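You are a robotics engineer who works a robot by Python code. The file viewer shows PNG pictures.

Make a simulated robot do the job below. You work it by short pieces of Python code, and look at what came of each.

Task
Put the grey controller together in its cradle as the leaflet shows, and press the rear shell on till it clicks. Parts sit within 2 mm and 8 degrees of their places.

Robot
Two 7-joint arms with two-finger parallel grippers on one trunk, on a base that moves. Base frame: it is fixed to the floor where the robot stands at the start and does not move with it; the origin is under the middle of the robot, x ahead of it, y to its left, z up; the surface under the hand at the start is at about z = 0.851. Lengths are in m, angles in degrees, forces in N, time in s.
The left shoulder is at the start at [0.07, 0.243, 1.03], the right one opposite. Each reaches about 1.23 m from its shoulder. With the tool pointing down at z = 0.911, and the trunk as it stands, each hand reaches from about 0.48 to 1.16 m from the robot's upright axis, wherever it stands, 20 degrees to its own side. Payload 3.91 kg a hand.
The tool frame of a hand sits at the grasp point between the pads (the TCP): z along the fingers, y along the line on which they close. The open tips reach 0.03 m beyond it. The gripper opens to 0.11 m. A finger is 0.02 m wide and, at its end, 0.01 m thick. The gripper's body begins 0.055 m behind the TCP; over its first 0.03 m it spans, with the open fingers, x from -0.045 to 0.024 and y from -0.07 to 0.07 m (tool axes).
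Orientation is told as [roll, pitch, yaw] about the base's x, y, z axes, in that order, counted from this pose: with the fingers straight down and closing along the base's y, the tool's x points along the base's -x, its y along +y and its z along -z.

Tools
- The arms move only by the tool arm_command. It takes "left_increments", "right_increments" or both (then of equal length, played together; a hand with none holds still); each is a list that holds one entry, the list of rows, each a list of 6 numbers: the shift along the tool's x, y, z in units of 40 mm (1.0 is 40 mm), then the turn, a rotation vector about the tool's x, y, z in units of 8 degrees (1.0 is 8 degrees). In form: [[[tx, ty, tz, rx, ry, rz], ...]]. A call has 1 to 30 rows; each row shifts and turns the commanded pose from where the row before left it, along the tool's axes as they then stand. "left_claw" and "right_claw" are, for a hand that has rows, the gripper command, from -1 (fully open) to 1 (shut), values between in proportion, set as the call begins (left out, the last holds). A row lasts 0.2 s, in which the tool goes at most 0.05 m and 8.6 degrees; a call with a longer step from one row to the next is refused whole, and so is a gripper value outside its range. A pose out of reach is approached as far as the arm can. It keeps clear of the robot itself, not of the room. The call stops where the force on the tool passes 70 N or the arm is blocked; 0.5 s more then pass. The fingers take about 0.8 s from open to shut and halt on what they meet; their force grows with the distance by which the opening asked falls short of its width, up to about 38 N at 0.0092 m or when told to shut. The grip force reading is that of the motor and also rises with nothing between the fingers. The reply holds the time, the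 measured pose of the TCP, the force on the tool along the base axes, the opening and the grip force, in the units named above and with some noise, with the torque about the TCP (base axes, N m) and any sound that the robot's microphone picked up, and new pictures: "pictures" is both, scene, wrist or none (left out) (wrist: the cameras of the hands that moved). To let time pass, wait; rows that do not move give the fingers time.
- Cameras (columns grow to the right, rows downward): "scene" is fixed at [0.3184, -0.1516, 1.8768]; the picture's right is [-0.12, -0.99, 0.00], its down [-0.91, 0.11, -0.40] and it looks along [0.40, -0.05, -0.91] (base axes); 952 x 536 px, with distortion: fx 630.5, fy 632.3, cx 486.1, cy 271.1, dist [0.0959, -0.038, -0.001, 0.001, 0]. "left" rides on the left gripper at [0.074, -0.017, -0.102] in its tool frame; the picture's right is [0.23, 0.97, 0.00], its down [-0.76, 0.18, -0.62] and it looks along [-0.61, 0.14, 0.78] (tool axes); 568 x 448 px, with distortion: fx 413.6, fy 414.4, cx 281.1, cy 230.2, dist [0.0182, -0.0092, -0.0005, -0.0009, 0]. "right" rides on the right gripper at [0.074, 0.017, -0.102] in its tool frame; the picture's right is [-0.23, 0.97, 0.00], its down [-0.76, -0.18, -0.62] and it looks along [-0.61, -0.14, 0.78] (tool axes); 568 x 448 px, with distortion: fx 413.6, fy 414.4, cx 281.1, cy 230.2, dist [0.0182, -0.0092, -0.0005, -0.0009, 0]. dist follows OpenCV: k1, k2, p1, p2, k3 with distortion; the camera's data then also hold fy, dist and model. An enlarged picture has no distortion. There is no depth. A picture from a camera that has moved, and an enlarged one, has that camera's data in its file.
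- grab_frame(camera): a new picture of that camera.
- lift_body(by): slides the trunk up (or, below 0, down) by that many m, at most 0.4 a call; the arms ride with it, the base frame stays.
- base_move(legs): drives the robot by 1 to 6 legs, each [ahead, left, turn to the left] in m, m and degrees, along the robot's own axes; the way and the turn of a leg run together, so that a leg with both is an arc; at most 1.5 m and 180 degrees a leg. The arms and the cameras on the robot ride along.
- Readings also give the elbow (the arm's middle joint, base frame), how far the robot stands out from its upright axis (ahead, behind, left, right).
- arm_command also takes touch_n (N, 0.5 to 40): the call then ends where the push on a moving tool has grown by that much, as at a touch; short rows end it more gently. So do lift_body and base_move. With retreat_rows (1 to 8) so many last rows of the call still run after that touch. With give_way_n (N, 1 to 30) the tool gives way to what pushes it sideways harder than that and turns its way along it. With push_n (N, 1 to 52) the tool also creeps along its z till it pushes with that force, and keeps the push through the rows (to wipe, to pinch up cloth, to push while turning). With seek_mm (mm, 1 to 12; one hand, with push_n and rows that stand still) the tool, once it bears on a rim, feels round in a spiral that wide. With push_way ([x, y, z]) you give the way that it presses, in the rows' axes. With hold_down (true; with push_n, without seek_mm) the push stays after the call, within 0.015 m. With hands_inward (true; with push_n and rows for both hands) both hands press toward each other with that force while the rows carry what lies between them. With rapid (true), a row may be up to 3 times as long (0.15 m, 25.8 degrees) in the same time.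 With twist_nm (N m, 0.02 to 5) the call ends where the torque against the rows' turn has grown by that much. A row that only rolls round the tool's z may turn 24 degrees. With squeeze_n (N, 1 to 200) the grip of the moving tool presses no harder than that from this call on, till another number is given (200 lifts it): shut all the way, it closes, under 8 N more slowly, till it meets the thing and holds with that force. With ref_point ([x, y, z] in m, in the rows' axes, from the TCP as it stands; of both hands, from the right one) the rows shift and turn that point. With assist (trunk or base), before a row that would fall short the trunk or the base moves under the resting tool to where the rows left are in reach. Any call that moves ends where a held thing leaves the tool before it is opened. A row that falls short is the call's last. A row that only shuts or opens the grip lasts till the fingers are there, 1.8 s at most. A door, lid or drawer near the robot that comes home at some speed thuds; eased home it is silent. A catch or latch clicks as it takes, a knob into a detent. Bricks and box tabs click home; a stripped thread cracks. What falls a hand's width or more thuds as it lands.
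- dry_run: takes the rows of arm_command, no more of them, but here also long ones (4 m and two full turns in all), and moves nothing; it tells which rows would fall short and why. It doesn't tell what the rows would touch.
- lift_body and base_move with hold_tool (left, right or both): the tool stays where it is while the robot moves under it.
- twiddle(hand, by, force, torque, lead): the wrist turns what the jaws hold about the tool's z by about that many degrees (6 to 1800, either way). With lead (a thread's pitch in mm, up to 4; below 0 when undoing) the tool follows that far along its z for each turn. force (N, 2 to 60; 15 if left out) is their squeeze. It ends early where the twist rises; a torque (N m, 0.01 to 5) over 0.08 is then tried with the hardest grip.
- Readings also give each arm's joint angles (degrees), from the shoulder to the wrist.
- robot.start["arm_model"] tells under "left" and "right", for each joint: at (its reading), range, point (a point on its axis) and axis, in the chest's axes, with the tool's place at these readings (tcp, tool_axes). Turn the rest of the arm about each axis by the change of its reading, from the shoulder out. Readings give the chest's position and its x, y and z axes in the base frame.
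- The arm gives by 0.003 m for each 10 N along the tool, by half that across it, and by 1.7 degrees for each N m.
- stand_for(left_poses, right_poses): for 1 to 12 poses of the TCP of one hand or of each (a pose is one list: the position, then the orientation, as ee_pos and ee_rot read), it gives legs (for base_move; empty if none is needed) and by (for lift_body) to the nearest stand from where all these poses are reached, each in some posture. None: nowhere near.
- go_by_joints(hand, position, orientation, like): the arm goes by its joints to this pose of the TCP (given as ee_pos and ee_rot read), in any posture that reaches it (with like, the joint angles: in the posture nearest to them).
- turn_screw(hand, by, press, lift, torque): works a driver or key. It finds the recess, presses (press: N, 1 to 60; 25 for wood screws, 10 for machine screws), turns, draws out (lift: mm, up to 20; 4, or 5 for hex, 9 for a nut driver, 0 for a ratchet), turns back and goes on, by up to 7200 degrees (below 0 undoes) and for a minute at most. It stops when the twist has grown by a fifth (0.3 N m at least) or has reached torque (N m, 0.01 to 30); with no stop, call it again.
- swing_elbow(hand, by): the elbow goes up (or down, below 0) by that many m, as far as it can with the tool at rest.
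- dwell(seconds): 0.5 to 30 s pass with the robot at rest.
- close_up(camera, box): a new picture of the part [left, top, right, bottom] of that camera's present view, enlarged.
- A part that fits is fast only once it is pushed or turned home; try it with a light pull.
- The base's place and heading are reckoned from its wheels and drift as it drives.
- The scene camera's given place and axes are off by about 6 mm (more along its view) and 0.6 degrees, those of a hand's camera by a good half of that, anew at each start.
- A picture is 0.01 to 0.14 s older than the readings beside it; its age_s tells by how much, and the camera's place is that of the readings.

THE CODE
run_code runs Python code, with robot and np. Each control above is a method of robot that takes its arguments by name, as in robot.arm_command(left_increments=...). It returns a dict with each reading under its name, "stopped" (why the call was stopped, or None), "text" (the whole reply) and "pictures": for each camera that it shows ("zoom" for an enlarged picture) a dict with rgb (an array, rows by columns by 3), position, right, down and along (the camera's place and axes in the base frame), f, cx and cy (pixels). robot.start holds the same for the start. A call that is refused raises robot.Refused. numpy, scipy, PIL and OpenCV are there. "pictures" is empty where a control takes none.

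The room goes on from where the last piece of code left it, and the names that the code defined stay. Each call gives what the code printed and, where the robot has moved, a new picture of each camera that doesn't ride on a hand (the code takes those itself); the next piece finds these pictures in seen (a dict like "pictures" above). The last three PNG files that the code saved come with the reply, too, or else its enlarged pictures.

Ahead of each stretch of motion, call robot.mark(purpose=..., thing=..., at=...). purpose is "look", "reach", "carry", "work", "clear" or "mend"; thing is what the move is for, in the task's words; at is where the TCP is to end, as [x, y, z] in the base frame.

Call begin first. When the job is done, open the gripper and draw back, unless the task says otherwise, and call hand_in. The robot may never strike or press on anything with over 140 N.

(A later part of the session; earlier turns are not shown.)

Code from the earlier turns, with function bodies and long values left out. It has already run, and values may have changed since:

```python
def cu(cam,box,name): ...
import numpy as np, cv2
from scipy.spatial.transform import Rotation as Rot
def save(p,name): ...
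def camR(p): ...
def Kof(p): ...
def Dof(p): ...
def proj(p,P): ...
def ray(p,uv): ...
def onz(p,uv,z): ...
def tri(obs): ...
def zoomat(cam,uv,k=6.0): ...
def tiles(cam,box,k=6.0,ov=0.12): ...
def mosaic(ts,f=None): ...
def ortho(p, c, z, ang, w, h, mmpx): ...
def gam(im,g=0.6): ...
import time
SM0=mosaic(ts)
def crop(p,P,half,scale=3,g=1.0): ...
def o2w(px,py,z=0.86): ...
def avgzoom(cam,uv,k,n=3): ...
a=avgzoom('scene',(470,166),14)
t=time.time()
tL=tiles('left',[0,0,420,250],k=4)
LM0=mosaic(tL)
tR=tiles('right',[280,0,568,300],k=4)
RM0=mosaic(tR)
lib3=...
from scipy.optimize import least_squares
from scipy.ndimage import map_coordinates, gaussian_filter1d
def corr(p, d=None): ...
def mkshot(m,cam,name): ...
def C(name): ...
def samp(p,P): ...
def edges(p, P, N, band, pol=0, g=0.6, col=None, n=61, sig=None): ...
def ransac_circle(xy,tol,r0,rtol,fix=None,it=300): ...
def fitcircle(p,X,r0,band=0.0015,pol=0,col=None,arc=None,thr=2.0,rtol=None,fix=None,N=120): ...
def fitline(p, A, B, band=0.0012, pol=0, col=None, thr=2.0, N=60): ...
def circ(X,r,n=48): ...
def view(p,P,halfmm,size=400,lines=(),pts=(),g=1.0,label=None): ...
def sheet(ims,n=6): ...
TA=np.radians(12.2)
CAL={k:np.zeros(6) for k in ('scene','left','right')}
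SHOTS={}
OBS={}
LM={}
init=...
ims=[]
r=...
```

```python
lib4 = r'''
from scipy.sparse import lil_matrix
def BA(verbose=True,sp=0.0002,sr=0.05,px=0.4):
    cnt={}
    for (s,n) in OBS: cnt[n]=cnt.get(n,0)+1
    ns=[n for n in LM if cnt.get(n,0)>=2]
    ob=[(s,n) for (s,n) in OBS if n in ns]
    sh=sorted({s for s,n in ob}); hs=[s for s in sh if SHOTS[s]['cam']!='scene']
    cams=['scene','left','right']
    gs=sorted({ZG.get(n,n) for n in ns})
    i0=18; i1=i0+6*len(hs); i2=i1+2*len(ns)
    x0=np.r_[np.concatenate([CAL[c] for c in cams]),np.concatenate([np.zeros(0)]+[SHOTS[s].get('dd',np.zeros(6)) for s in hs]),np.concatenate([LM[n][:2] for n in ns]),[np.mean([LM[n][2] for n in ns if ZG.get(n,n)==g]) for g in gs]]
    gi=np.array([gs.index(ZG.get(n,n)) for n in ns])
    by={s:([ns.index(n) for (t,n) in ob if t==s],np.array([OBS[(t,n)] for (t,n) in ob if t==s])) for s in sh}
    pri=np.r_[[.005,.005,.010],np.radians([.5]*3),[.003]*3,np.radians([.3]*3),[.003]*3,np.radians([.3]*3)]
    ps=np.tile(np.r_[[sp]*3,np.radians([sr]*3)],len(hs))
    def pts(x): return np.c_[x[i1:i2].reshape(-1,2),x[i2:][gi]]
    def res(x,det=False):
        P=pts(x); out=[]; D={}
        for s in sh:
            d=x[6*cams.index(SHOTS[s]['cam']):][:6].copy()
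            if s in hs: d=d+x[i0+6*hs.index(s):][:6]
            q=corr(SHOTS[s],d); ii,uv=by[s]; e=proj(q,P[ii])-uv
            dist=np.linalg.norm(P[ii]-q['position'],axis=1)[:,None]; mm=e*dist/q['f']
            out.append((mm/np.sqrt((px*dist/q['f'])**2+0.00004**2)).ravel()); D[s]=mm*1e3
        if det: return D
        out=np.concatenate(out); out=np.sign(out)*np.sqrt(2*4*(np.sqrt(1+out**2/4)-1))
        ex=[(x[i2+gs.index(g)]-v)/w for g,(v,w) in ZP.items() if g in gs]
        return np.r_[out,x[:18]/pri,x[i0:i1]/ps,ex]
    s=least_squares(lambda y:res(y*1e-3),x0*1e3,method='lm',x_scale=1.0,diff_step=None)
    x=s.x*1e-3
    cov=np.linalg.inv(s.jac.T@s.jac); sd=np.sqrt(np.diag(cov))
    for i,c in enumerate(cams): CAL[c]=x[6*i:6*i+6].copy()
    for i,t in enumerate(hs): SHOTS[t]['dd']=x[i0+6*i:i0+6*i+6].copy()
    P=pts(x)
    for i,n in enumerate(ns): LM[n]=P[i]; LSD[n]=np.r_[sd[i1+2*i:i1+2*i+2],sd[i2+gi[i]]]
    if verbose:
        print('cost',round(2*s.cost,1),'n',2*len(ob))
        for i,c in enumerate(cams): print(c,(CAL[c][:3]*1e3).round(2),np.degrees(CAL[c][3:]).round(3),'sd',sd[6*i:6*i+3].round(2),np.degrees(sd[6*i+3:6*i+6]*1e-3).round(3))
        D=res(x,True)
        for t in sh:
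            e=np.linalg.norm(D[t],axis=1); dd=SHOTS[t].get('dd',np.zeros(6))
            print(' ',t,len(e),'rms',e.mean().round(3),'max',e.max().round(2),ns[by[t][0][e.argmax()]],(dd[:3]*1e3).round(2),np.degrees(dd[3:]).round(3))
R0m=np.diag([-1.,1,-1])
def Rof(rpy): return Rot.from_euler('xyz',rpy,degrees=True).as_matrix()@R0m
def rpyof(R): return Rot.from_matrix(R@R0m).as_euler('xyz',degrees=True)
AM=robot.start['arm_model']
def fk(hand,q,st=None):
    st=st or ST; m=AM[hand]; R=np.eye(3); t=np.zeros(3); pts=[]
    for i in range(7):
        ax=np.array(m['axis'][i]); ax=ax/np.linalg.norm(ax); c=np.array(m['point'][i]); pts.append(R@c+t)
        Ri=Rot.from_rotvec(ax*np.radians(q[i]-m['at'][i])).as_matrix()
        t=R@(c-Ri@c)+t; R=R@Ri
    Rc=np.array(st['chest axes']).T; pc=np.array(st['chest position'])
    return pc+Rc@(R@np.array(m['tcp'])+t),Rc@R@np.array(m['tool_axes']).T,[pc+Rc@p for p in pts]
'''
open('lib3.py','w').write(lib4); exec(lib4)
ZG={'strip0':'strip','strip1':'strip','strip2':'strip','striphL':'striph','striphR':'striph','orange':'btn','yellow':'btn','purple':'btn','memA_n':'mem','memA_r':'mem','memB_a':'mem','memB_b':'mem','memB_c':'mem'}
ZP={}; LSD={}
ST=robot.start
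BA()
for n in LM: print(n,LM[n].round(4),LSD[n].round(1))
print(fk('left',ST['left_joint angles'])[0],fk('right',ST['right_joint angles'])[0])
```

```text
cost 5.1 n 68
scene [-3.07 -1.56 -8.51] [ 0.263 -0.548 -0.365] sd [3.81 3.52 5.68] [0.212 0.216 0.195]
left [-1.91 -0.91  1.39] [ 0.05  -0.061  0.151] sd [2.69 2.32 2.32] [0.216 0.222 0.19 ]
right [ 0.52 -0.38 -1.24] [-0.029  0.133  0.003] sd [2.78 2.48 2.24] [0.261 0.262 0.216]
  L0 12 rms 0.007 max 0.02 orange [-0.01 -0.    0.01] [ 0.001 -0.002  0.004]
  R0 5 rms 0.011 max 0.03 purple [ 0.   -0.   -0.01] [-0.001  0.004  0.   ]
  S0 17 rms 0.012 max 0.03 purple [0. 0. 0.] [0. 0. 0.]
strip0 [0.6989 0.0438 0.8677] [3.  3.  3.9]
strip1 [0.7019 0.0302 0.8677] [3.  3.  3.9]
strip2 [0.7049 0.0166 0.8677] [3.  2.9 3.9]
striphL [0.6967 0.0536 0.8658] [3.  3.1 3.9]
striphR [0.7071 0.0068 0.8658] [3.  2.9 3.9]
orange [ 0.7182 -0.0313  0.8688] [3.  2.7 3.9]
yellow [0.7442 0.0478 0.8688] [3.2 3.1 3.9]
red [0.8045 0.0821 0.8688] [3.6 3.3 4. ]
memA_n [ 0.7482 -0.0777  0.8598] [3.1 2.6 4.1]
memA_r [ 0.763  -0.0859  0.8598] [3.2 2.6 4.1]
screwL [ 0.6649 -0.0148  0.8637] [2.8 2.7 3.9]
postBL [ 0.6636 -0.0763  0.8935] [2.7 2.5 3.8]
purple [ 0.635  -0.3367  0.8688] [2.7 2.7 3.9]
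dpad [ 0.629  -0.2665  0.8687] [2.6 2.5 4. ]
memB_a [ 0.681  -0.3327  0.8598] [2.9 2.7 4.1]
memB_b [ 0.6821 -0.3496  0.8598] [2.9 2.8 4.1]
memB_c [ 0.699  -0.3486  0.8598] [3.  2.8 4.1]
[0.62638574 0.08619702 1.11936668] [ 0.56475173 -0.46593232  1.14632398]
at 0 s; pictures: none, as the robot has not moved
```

```python
lib5 = r'''
def uvec(deg): a=np.radians(deg); return np.array([np.cos(a),np.sin(a),0.])
def topview(p,c,z,ang,w,h,mmpx,g=1.0,grid=5,lines=(),pts=(),label=None):
    im=ortho(p,c,z,ang,w,h,mmpx); im=np.ascontiguousarray(gam(im,g) if g!=1 else im); H,W=im.shape[:2]
    up=uvec(ang); rt=uvec(ang-90); c3=np.array([c[0],c[1],z])
    def T(Q):
        Q=np.array(Q,float).reshape(-1,3); d=Q-p['position']; Q=p['position']+d*((z-p['position'][2])/d[:,2])[:,None]
        return np.c_[(Q-c3)@rt*1000/mmpx+(W-1)/2,-(Q-c3)@up*1000/mmpx+(H-1)/2]
    if grid:
        for i in range(-int(w/2/grid),int(w/2/grid)+1):
            x=int(round((W-1)/2+i*grid/mmpx)); cv2.line(im,(x,0),(x,8),(255,255,0),1); cv2.putText(im,str(i*grid),(x-8,20),0,0.35,(255,255,0),1)
            for j in range(-int(h/2/grid),int(h/2/grid)+1):
                y=int(round((H-1)/2-j*grid/mmpx)); cv2.circle(im,(x,y),1,(255,0,255),-1)
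        for j in range(-int(h/2/grid),int(h/2/grid)+1):
            y=int(round((H-1)/2-j*grid/mmpx)); cv2.line(im,(0,y),(8,y),(255,255,0),1); cv2.putText(im,str(j*grid),(10,y+4),0,0.35,(255,255,0),1)
    for l in lines:
        col=(255,0,0)
        if isinstance(l,tuple): l,col=l
        cv2.polylines(im,[np.round(T(l)*16).astype(np.int32)],False,col,1,cv2.LINE_AA,4)
    for l in pts:
        for q in T(l): cv2.circle(im,tuple(int(v) for v in np.round(q*16)),16,(255,255,0),-1,cv2.LINE_AA,4)
    if label: cv2.putText(im,label,(30,H-8),0,0.5,(0,0,0),3);cv2.putText(im,label,(30,H-8),0,0.5,(255,255,255),1)
    return im
def fromo(px,py,z): return onz(C('S0'),proj(SM0,o2w(px,py)),z)
def claw(w): return float(np.clip(1-2*w/0.11,-1,1))
def rows_of(poses):
    out=[]
    for (p0,R0),(p1,R1) in zip(poses[:-1],poses[1:]):
        out.append([float(v) for v in np.r_[R0.T@(p1-p0)/0.04,np.degrees(Rot.from_matrix(R0.T@R1).as_rotvec())/8]])
    return out
def spline(W,rad=0.03):
    # W: waypoints [x,y,z,roll,pitch,yaw]; corners rounded
    W=[np.array(w,float) for w in W]; out=[W[0]]
    for i in range(1,len(W)-1):
        a,b,c=W[i-1],W[i],W[i+1]; la=np.linalg.norm(b[:3]-a[:3]); lc=np.linalg.norm(c[:3]-b[:3])
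        fa=min(0.5,rad/max(la,1e-6)); fc=min(0.5,rad/max(lc,1e-6))
        A=b+(a-b)*fa; Cc=b+(c-b)*fc
        for t in np.linspace(0,1,21): out.append((1-t)**2*A+2*t*(1-t)*b+t*t*Cc)
    out.append(W[-1]); return np.array(out)
def plan(W,v=0.04,w=8.0,rad=0.03,n=None):
    P=spline(W,rad); d=np.diff(P,axis=0)
    cost=np.maximum(np.linalg.norm(d[:,:3],axis=1)/v,np.linalg.norm(d[:,3:],axis=1)/w)+1e-9
    s=np.r_[0,np.cumsum(cost)]; T=s[-1]
    N=n or max(2,int(np.ceil(T+2.0))) if T>0.3 or n else 1
    if N>=5:
        wt=np.ones(N); wt[0]=0.35; wt[1]=0.75; wt[-2]=0.65; wt[-1]=0.25
    elif N>=2:
        wt=np.sin(np.pi*(np.arange(N)+0.5)/N)
    else: wt=np.ones(1)
    u=np.r_[0,np.cumsum(wt)]/wt.sum()*T
    return np.c_[[np.interp(u,s,P[:,k]) for k in range(6)]].T
def torows(Q): return rows_of([(q[:3],Rof(q[3:])) for q in Q])
'''
open('lib4.py','w').write(lib5); exec(lib5)
S=C('S0')
m1=fromo(408,830,0.869); m2=fromo(1083,450,0.869)
pl=fromo(594,772,0.886); pr=fromo(915,772,0.886)
print(m1,m2,pl,pr)
save(sheet([topview(S,m1,0.869,-13,44,44,0.08),topview(S,m2,0.869,116,44,44,0.08),topview(S,pl,0.886,176.4,44,44,0.08),topview(S,pr,0.886,207.7,44,44,0.08)],2),'a.png')
CMD={h:np.r_[ST[h+'_ee_pos'],0,0,0.] for h in ('left','right')}
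Q=plan([CMD['left'],[m1[0],m1[1],0.95,0,0,-13]])
print(robot.dry_run(left_increments=[torows(Q)])['text'])
Q2=plan([CMD['left'],[m1[0],m1[1],0.89,0,0,-13],[m1[0],m1[1],0.95,0,0,0],[pl[0],pl[1],0.96,0,0,176],[pl[0],pl[1],0.92,0,0,176]],v=0.06,w=12)
print(len(Q2),robot.dry_run(left_increments=[torows(Q2)])['text'])
Q2=plan([CMD['right'],[m2[0],m2[1],0.95,0,0,-64],[m2[0],m2[1],0.89,0,0,-64],[m2[0],m2[1],0.95,0,0,-64],[pr[0],pr[1],0.96,0,0,28],[pr[0],pr[1],0.92,0,0,28]],v=0.06,w=12)
print(len(Q2),robot.dry_run(right_increments=[torows(Q2)])['text'])
```

```text
[0.56239157 0.0169298  0.869     ] [ 0.77049671 -0.21319597  0.869     ] [ 0.59669716 -0.05226802  0.886     ] [ 0.62444568 -0.17556106  0.886     ]
every row is in reach
23 every row is in reach
19 every row is in reach
at 0 s; pictures: scene, a.png
```

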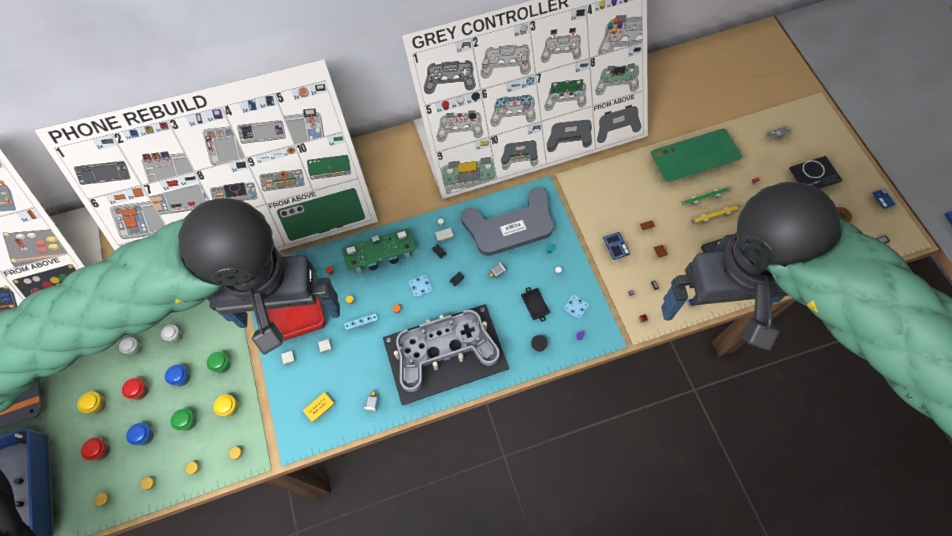

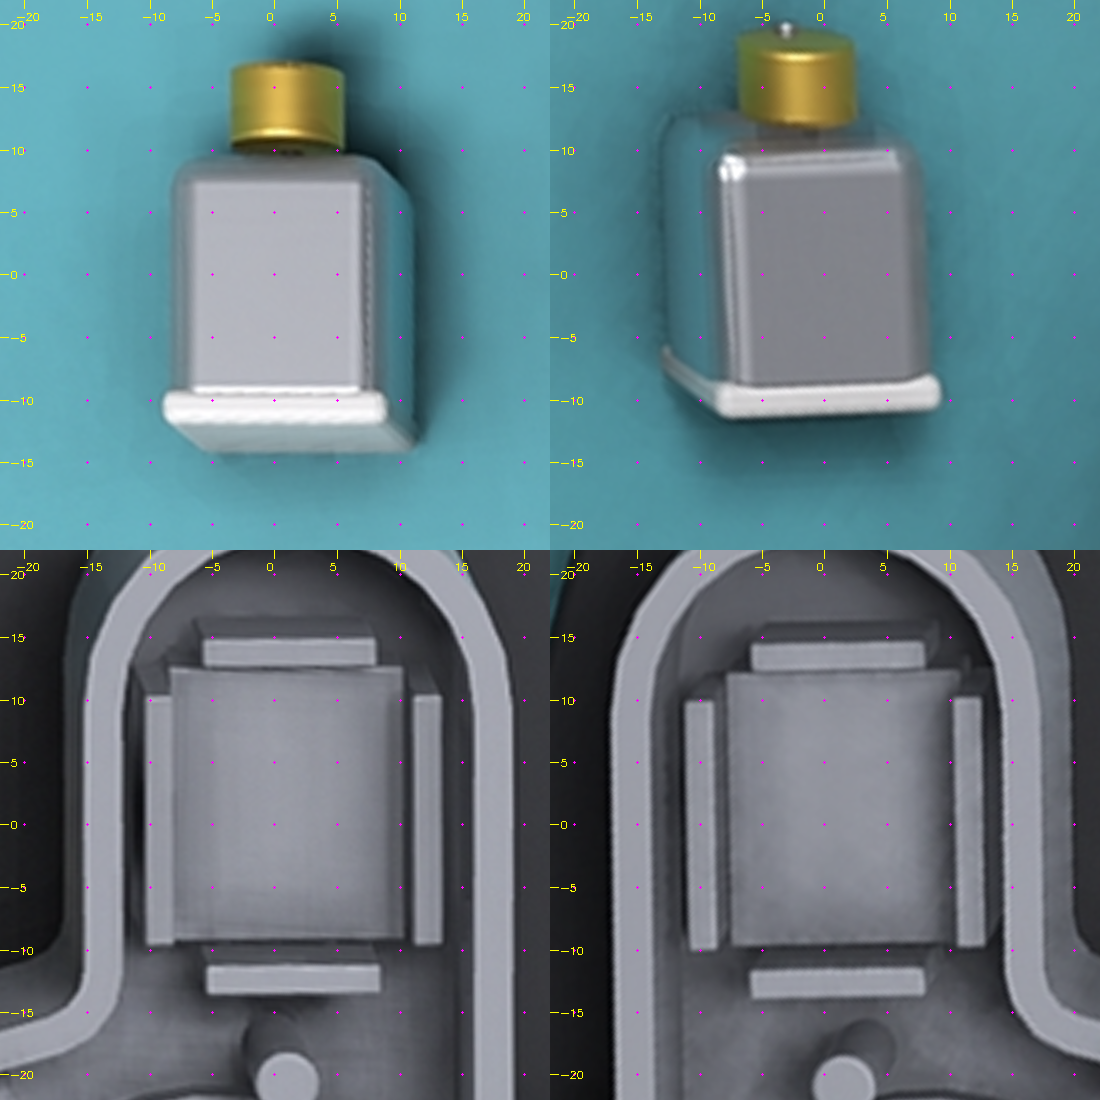

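```python
lib6 = r'''
LOG=[]
def meas(h,st=None):
    st=st or ST; return np.r_[st[h+'_ee_pos'],st[h+'_ee_rot']].astype(float)
def unwrap(m,ref):
    m=m.copy(); m[5]=ref[5]+(m[5]-ref[5]+180)%360-180; return m
def report(r,hands):
    for h in hands:
        m=unwrap(meas(h,r),CMD[h])
        print(h,'t',r['time'],'pos',m[:3].round(4),'rot',m[3:].round(1),'| -cmd',((m-CMD[h])[:3]*1e3).round(1),(m-CMD[h])[3:].round(1),'F',r[h+'_force'],'w',r[h+'_width'],'grip',r[h+'_finger_force'],'q',r[h+'_joint angles'])
    extra=[l for l in r['text'].split('\n') if not l.startswith(('left_','right_','time','trunk','robot x','stands','chest'))]
    print('stopped:',r['stopped'],extra)
def go(h,W,width=None,v=0.04,w=8.0,rad=0.03,n=None,hold=0,other=None,**kw):
    global ST
    Q=plan([CMD[h]]+list(W),v,w,rad,n); rows=torows(Q)+[[0.]*6]*hold
    a={h+'_increments':[rows]}
    if width is not None: a[h+'_claw']=claw(width)
    r=robot.arm_command(**a,**kw); ST=r
    CMD[h]=Q[-1].copy(); LOG.append((h,CMD[h].copy(),r))
    print(len(rows),'rows'); report(r,[h]); return r
def grip(h,width,n=1,**kw):
    global ST
    r=robot.arm_command(**{h+'_increments':[[[0.]*6]*n],h+'_claw':claw(width)},**kw); ST=r
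    LOG.append((h,CMD[h].copy(),r)); report(r,[h]); return r
def shot(cam,name,box=None,k=3):
    box=box or [0,0,568,340]
    m=mkshot(mosaic(tiles(cam,box,k=k)),cam,name); m['st']={a:b for a,b in ST.items() if a!='pictures'}
    if cam!='scene': m['cmd']=CMD[cam].copy()
    return m
'''
open('lib5.py','w').write(lib6); exec(lib6)
robot.mark(purpose='reach',thing='near motor',at=[0.562,0.017,0.888])
r=go('left',[[0.572,0.026,1.02,0,0,-11]],width=0.04)
print(r['text'])
m=shot('left','L1'); save(m,'a.png'); print(m['nom'])
```

```text
6 rows
left t 2.5 pos [0.5704 0.0267 1.0225] rot [  0.1   0.1 -10.9] | -cmd [-1.6  0.7  2.5] [0.1 0.1 0.1] F [-0.5, -0.5, 0.5] w 0.0396 grip 0.0 q [102.1, 34.8, -80.4, 122.3, -73.0, 98.4, -101.3]
stopped: None ["left joints allow a turn about the tool's z of: [70.0, -310.0]"]
time: 2.5
left_ee_pos: [0.5704, 0.0267, 1.0225]
left_ee_rot: [0.1, 0.1, -10.9]
left_force: [-0.5, -0.5, 0.5]
left_moment: [-0.03, 0.0, -0.01]
left_width: 0.0396
left_finger_force: 0.0
left_joint angles: [102.1, 34.8, -80.4, 122.3, -73.0, 98.4, -101.3]
left_elbow: [0.5241, 0.5206, 1.1297]
right_ee_pos: [0.574, -0.467, 1.1389]
right_ee_rot: [0.1, 0.2, -0.1]
right_force: [-0.4, 0.3, -0.6]
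right_moment: [-0.01, 0.0, 0.01]
right_width: 0.1099
right_finger_force: 0.1
right_joint angles: [-4.9, 119.1, 22.8, 115.0, -56.9, 91.4, -147.3]
right_elbow: [0.128, -0.7073, 1.3001]
left joints allow a turn about the tool's z of: [70.0, -310.0]
trunk travel left (down, up): [-0.475, 0.465]
robot x, y, heading: [-0.0016, 0.0005, -0.2]
stands out: [0.64, 0.27, 0.601, 0.81]
chest position: [0.0079, -0.0026, 1.0276]
chest axes: [[1.0, 0.0, -0.0074], [0.0001, 1.0, 0.0023], [0.0074, -0.0023, 1.0]]
{'position': array([0.496, 0.023, 1.123]), 'right': array([-0.0402,  0.9992,  0.0028]), 'down': array([0.7809, 0.0296, 0.6239]), 'along': array([ 0.6234,  0.0273, -0.7814])}
at 2 s; pictures: scene, a.png
```

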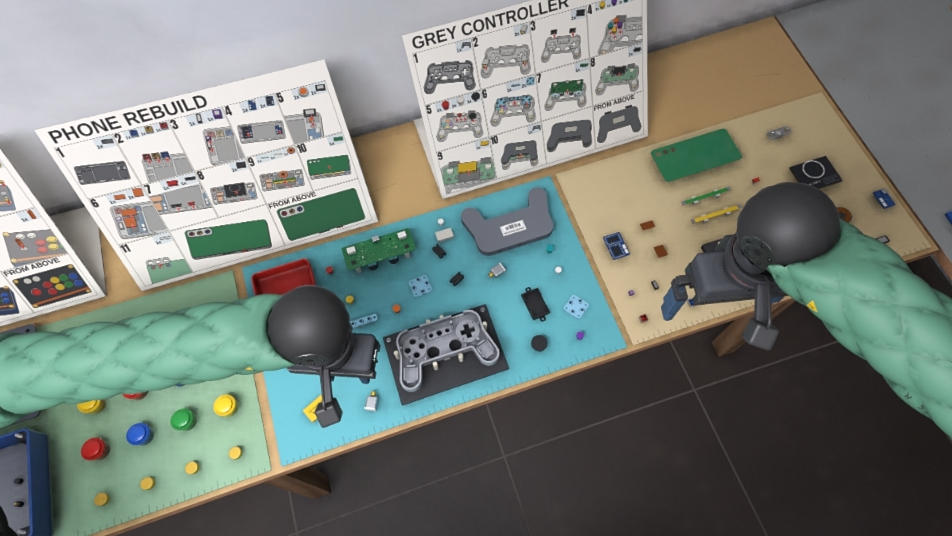

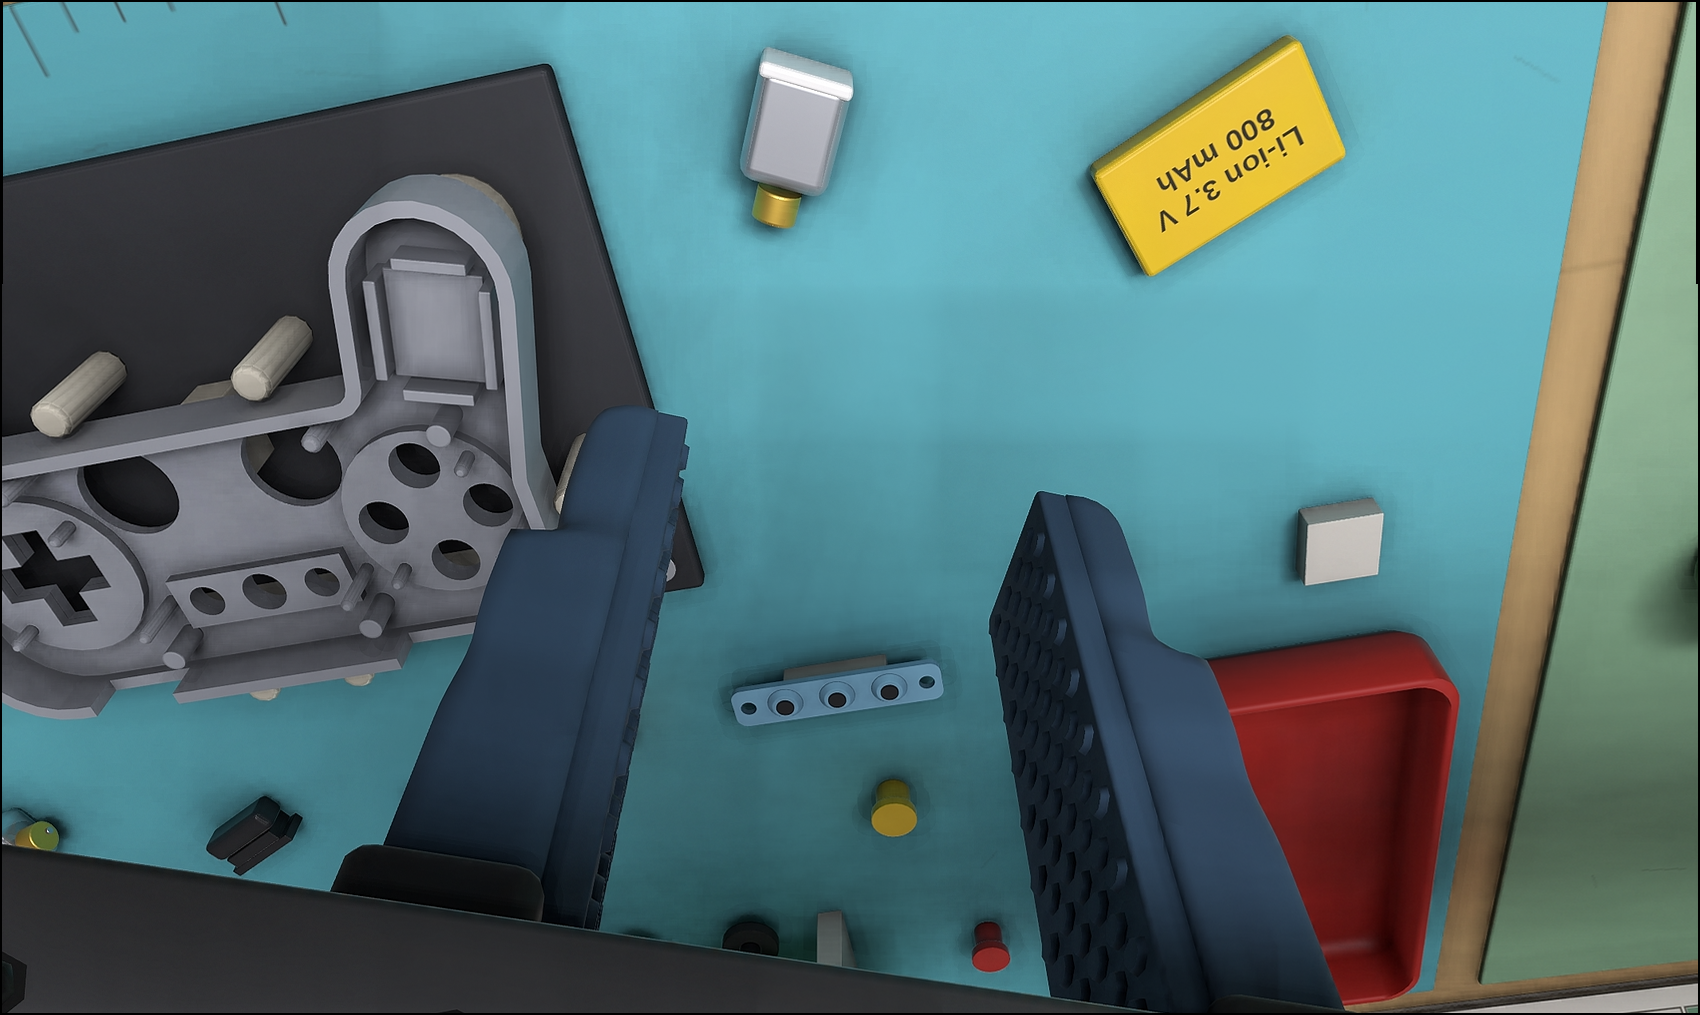

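```python
p=robot.grab_frame(camera='left')['pictures']['left']; print(p['position'],p['right'],p['down'],p['along'],p['age_s'])
# shell landmarks: first pixel in the 0.125 mm top view of the scene picture
def fromb(px,py,z):
    a=TA; up=np.array([np.cos(a),np.sin(a),0]); rt=np.array([np.sin(a),-np.cos(a),0]); c=o2w(752,715)
    return onz(C('S0'),proj(SM0,c+(px-759.5)*0.000125*rt-(py-519.5)*0.000125*up),z)
LR={n:(v[4],v[5]) for n,v in init.items()}
new={'hT':((386,291),0.885,0.0053,1,'plat'),'hL':((288,389),0.885,0.0053,1,'plat'),'hR':((483,389),0.885,0.0053,1,'plat'),'hB':((385,486),0.885,0.0053,1,'plat'),
'sL':((645,292),0.885,0.0038,1,'plat2'),'sM':((759,292),0.885,0.0048,1,'plat2'),'sR':((872,293),0.885,0.0038,1,'plat2'),
'postBR':((956,195),0.8935,0.0025,-1,'post'),'postFL':((294,540),0.8935,0.0025,-1,'post'),'postFR':((1225,543),0.8935,0.0025,-1,'post'),
'screwR':((1421,165),0.8637,0.004,-1,'screw'),'stickL':((604,527),0.883,0.0105,1,'floor'),'stickR':((911,527),0.883,0.0105,1,'floor')}
ZG.update(postBL='post',screwL='screw')
ims=[]
for n,(px,z,r_,pol,g) in new.items():
    LM[n]=fromb(*px,z); LR[n]=(r_,pol); ZG[n]=g
def ringfit(s,n,X=None,band=0.0008):
    p=C(s); r_,pol=LR[n]; X=LM[n] if X is None else X
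    return fitcircle(p,X,r_,band=band,pol=pol,rtol=max(0.0003,0.06*r_))
S=C('S0')
for n in new:
    f=ringfit('S0',n); print(n,f and (round(f['r']*1e3,2),round(f['frac'],2)))
    ims.append(view(S,LM[n],LR[n][0]*1600,200,pts=[f['E']] if f else [],label=n))
L1=C('L1')
for n in LM:
    u=proj(L1,LM[n])
    if 0<u[0]<1700 and 0<u[1]<1000: ims.append(view(L1,LM[n],LR[n][0]*1600+3,200,lines=[circ(LM[n],LR[n][0])],label=n,g=0.7))
save(sheet(ims,8),'a.png')
```

```text
[0.496 0.023 1.123] [-0.0402  0.9992  0.0028] [0.7809 0.0296 0.6239] [ 0.6234  0.0273 -0.7814] 0.026
hT (np.float64(5.28), np.float64(0.97))
hL (np.float64(5.29), np.float64(0.97))
hR (np.float64(5.27), np.float64(0.98))
hB (np.float64(5.27), np.float64(0.98))
sL (np.float64(3.78), np.float64(0.98))
sM (np.float64(4.78), np.float64(0.98))
sR (np.float64(3.79), np.float64(0.98))
postBR (np.float64(2.45), np.float64(1.0))
postFL (np.float64(2.44), np.float64(1.0))
postFR (np.float64(2.43), np.float64(1.0))
screwR (np.float64(4.02), np.float64(1.0))
stickL (np.float64(10.36), np.float64(0.82))
stickR (np.float64(10.36), np.float64(0.77))
at 2 s; pictures: a.png
```

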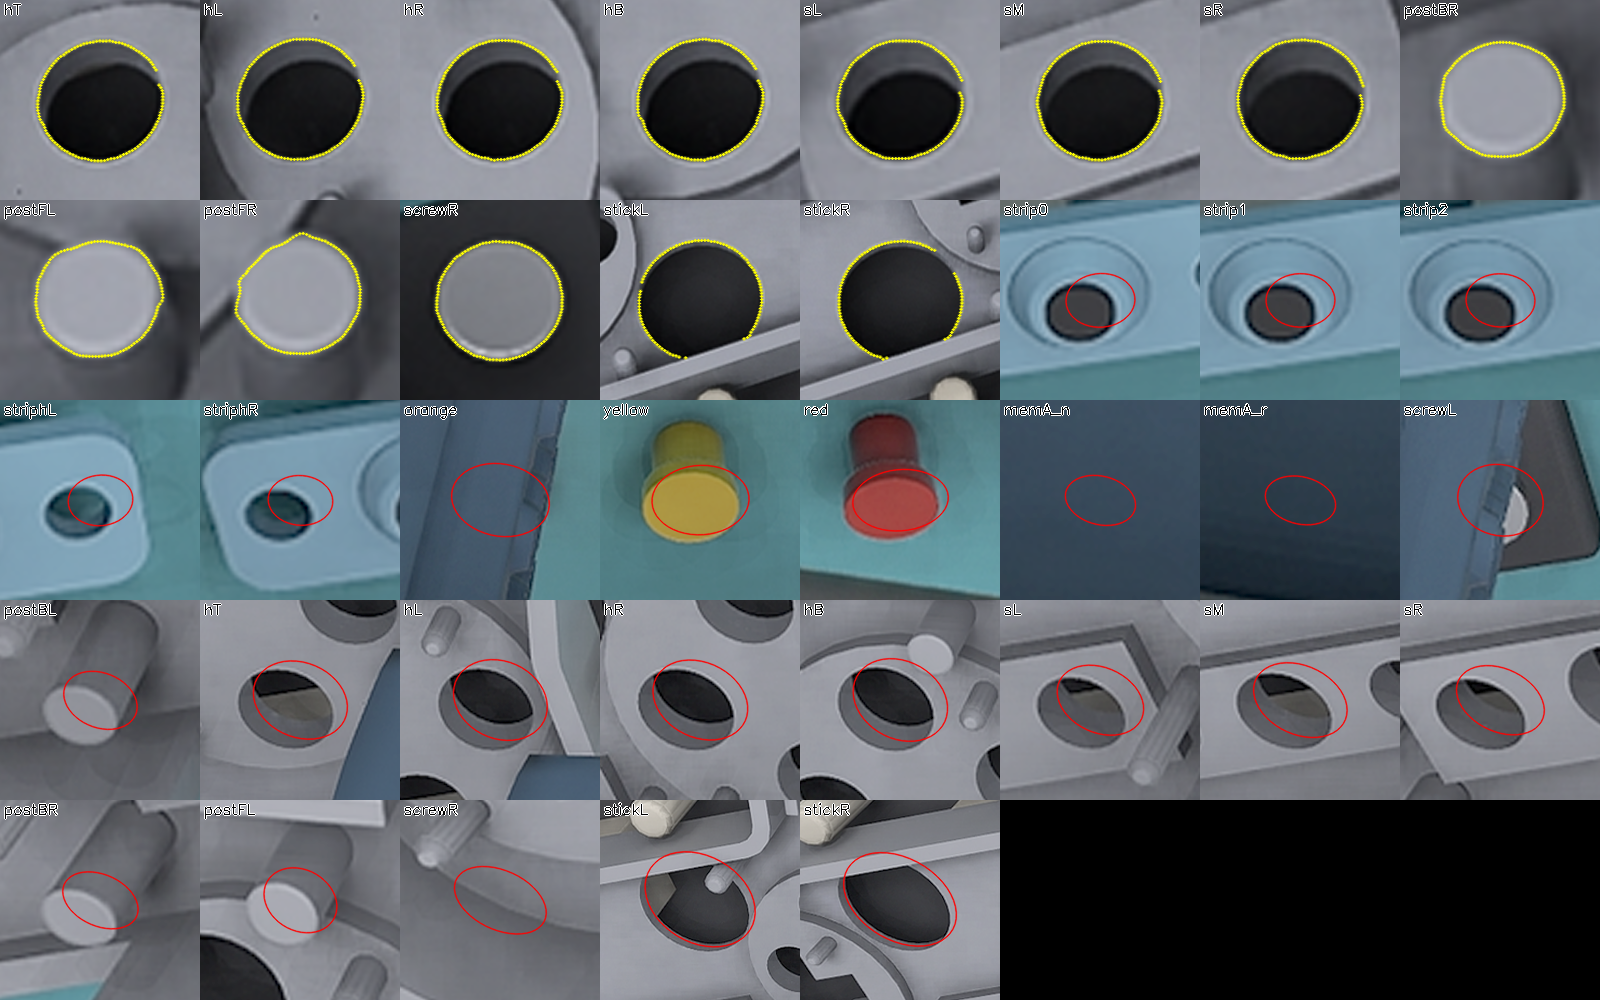

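```python
lib7 = r'''
from scipy.signal import fftconvolve
def ringmap(p,X,r,pol,search,step=0.0001,col=None,cap=4.0):
    n=int((r+search)/step)+4; g=np.arange(-n,n+1)*step
    P=np.array(X)+np.stack(list(np.meshgrid(g,g,indexing='ij'))+[np.zeros((2*n+1,2*n+1))],-1)
    v,ok=samp(p,P); v=255*(np.clip(v,0,255)/255)**0.6
    pix=np.linalg.norm(X-p['position'])/p['f']; sg=max(0.8,0.6*pix/step)
    v=cv2.GaussianBlur(v,(0,0),sg); gx,gy=np.gradient(v,axis=(0,1)); k=pix/step
    m=int(r/step)+3; h=np.arange(-m,m+1)*step; xx,yy=np.meshgrid(h,h,indexing='ij'); rr=np.hypot(xx,yy)+1e-9
    ring=np.exp(-((rr-r)/(1.0*step))**2/2); ring/=ring.sum()
    if pol==0 and col is None:
        mag=np.sqrt((gx**2+gy**2).sum(2))*k+1e-6; w=np.minimum(mag,cap)/cap*ok; nn=(gx**2+gy**2).sum(2)+1e-9
        a=((gx**2-gy**2).sum(2))/nn*w; b=(2*gx*gy).sum(2)/nn*w
        sc=fftconvolve(a,(ring*(xx**2-yy**2)/rr**2)[::-1,::-1],'valid')+fftconvolve(b,(ring*2*xx*yy/rr**2)[::-1,::-1],'valid')
    else:
        c=np.ones(3)*pol if col is None else np.array(col,float); c=c/np.linalg.norm(c)
        a=gx@c*k; b=gy@c*k; mag=np.hypot(a,b)+1e-6; w=np.minimum(mag,cap)/cap/mag*ok
        sc=fftconvolve(a*w,(ring*xx/rr)[::-1,::-1],'valid')+fftconvolve(b*w,(ring*yy/rr)[::-1,::-1],'valid')
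    i,j=np.unravel_index(sc.argmax(),sc.shape); c0=(sc.shape[0]-1)/2
    return np.array(X)+np.array([(i-c0)*step,(j-c0)*step,0]),sc.max()
def findring(p,X,r,pol,search=0.003,col=None,fix=None):
    Y,sc=ringmap(p,np.array(X,float),r,pol,search,col=col)
    f=fitcircle(p,Y,r,band=0.0004,pol=pol,col=col,rtol=max(0.00025,0.04*r),fix=fix,thr=1.0)
    if f: f['score']=sc
    return f
def inview(p,X,m=15):
    if (np.array(X)-p['position'])@camR(p)[2]<0.03: return False
    u=proj(p,X); H,W=p['rgb'].shape[:2]; return m<u[0]<W-m and m<u[1]<H-m
def register(s,names=None,search=0.003,minfrac=0.72,show=False):
    p=C(s); got={}
    for n in (names or [n for n in LM if n not in GONE]):
        if n not in LR or not inview(p,LM[n]): continue
        f=findring(p,LM[n],*LR[n],search=search)
        if f and f['frac']>=minfrac and f['score']>0.4: got[n]=f
    ns=list(got)
    if len(ns)>=4:
        D=np.array([got[n]['uv']-proj(p,LM[n]) for n in ns]); dist=np.array([np.linalg.norm(LM[n]-p['position']) for n in ns]); D=D*dist[:,None]/p['f']
        med=np.median(D,0); ns=[n for n,d in zip(ns,D) if np.linalg.norm(d-med)<max(0.0008,search*0.4)]
    for n in ns: OBS[(s,n)]=got[n]['uv']
    print(s,'registered',len(ns),ns)
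    if show: return [view(p,got[n]['X'],LR[n][0]*1600,160,pts=[got[n]['E']],label=n,g=0.7) for n in ns]
GONE=set()
'''
open('lib6.py','w').write(lib7); exec(lib7)
for n,r_ in dict(strip0=.0024,strip1=.0024,strip2=.0024,memA_n=.0024,memA_r=.0024,memB_a=.0024,memB_b=.0024,memB_c=.0024,stickL=.0104,stickR=.0104).items(): LR[n]=(r_,1)
register('S0',list(new),search=0.001)
ims=register('L1',show=True)
ims+=register('L0',list(new),show=True)
BA(sp=0.0005,sr=0.1)
for n in LM: print(n,LM[n].round(4),LSD.get(n,np.zeros(3)).round(1))
save(sheet(ims,10),'a.png')
```

```text
S0 registered 13 ['hT', 'hL', 'hR', 'hB', 'sL', 'sM', 'sR', 'postBR', 'postFL', 'postFR', 'screwR', 'stickL', 'stickR']
L1 registered 19 ['strip0', 'strip1', 'strip2', 'striphL', 'striphR', 'yellow', 'red', 'postBL', 'hT', 'hL', 'hR', 'hB', 'sL', 'sM', 'sR', 'postBR', 'postFL', 'stickL', 'stickR']
L0 registered 0 []
cost 9.4 n 128
scene [-3.27 -1.55 -7.75] [ 0.206 -0.509 -0.474] sd [3.53 3.31 4.19] [0.183 0.196 0.184]
left [-2.   -1.68  0.7 ] [ 0.208 -0.03   0.118] sd [2.06 2.16 2.23] [0.171 0.171 0.168]
right [ 0.14 -0.69 -1.48] [-0.018  0.15  -0.074] sd [2.6  2.42 2.23] [0.256 0.253 0.211]
  L0 12 rms 0.015 max 0.02 yellow [-0.27  0.01  0.03] [-0.029 -0.04  -0.05 ]
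  L1 19 rms 0.019 max 0.04 postBR [ 0.22 -0.06 -0.01] [0.052 0.037 0.064]
  R0 5 rms 0.011 max 0.02 purple [ 0.   -0.02 -0.04] [-0.002  0.017 -0.008]
  S0 28 rms 0.021 max 0.05 postBR [0. 0. 0.] [0. 0. 0.]
strip0 [0.6971 0.0429 0.8681] [2.5 2.3 3. ]
strip1 [0.7001 0.0293 0.8681] [2.5 2.3 3. ]
strip2 [0.7032 0.0157 0.8681] [2.5 2.3 3. ]
striphL [0.6949 0.0526 0.8662] [2.5 2.3 3. ]
striphR [0.7054 0.006  0.8662] [2.5 2.3 3. ]
orange [ 0.7165 -0.0321  0.8693] [2.6 2.2 3. ]
yellow [0.7423 0.047  0.8693] [2.7 2.4 3. ]
red [0.8023 0.0813 0.8692] [2.9 2.5 3.1]
memA_n [ 0.7464 -0.0784  0.8603] [2.7 2.3 3.1]
memA_r [ 0.7613 -0.0865  0.8603] [2.7 2.3 3.1]
screwL [ 0.6632 -0.0156  0.8641] [2.4 2.2 3. ]
postBL [ 0.6621 -0.077   0.8941] [2.4 2.1 2.9]
purple [ 0.634  -0.3372  0.8693] [2.5 2.6 3. ]
dpad [ 0.628  -0.267   0.8692] [2.4 2.4 3. ]
memB_a [ 0.6799 -0.3331  0.8603] [2.6 2.6 3.1]
memB_b [ 0.681  -0.35    0.8603] [2.6 2.7 3.1]
memB_c [ 0.6979 -0.3489  0.8603] [2.7 2.7 3.1]
hT [ 0.6483 -0.0577  0.8862] [2.4 2.1 2.9]
hL [ 0.634  -0.0487  0.8862] [2.3 2.1 2.9]
hR [ 0.6392 -0.072   0.8862] [2.3 2.1 2.9]
hB [ 0.6249 -0.0629  0.8862] [2.3 2.1 2.9]
sL [ 0.6553 -0.0888  0.8861] [2.4 2.1 2.9]
sM [ 0.6583 -0.1024  0.8861] [2.4 2.2 2.9]
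sR [ 0.6613 -0.116   0.8861] [2.4 2.2 2.9]
postBR [ 0.6726 -0.1237  0.8941] [2.4 2.2 2.9]
postFL [ 0.6136 -0.0541  0.8941] [2.3 2.1 2.9]
postFR [ 0.6396 -0.1644  0.8935] [0. 0. 0.]
screwR [ 0.7012 -0.1784  0.8637] [0. 0. 0.]
stickL [ 0.6269 -0.09    0.8831] [2.3 2.1 2.9]
stickR [ 0.6352 -0.127   0.8831] [2.3 2.1 2.9]
at 2 s; pictures: a.png
```

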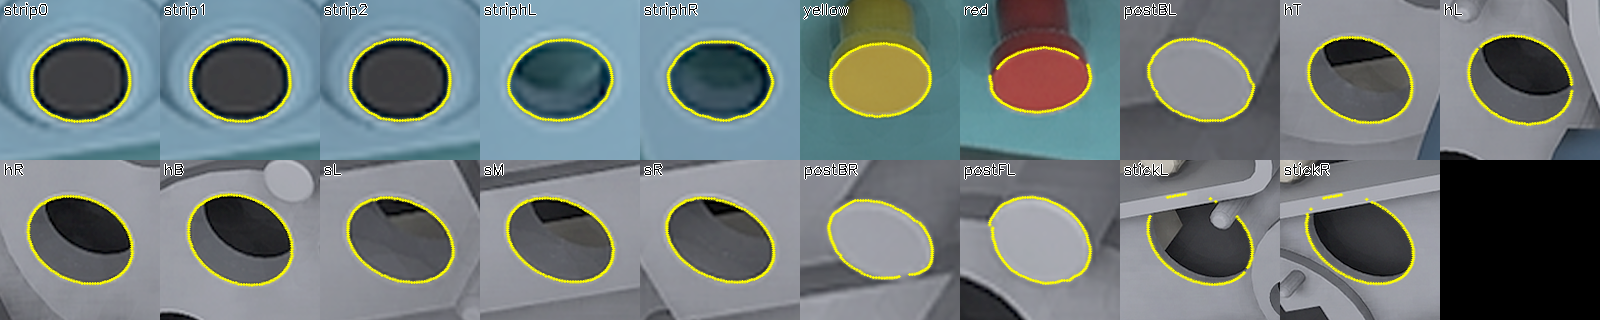

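```python
def pxcrop(p,uv,half,size=400,g=0.6,step=10):
    x,y=uv; sc=size/2/half
    M=np.array([[sc,0,size/2-sc*x],[0,sc,size/2-sc*y]])
    im=np.ascontiguousarray(gam(cv2.warpAffine(p['rgb'],M,(size,size),flags=cv2.INTER_CUBIC),g))
    for u in range(int(np.ceil((x-half)/step))*step,int(x+half),step):
        X=int(round(u*sc+M[0,2])); cv2.line(im,(X,0),(X,6),(255,255,0),1)
        if u%(2*step)==0: cv2.putText(im,str(u),(X-12,18),0,0.35,(255,255,0),1)
        for v in range(int(np.ceil((y-half)/step))*step,int(y+half),step):
            Y=int(round(v*sc+M[1,2])); cv2.circle(im,(X,Y),1,(255,0,255),-1)
    for v in range(int(np.ceil((y-half)/step))*step,int(y+half),step):
        Y=int(round(v*sc+M[1,2]))
        if v%(2*step)==0: cv2.putText(im,str(v),(2,Y+4),0,0.35,(255,255,0),1)
    return im
LF0=mkshot(mosaic(tiles('left',[150,100,420,260],k=5)),'left','L1f')
save(gam(LF0['rgb'],0.55),'a.png')
print(LF0['f'],LF0['cx'],LF0['cy'])
RF0=mosaic(tiles('right',[0,100,568,300],k=3)); save(gam(RF0['rgb'],0.55),'b.png')
print(RF0['f'],RF0['cx'],RF0['cy'])
```

```text
2068.2 654.511403551212 648.5923169847789
1242.25 840.0985592401802 389.35298615582735
at 2 s; pictures: a.png, b.png
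```

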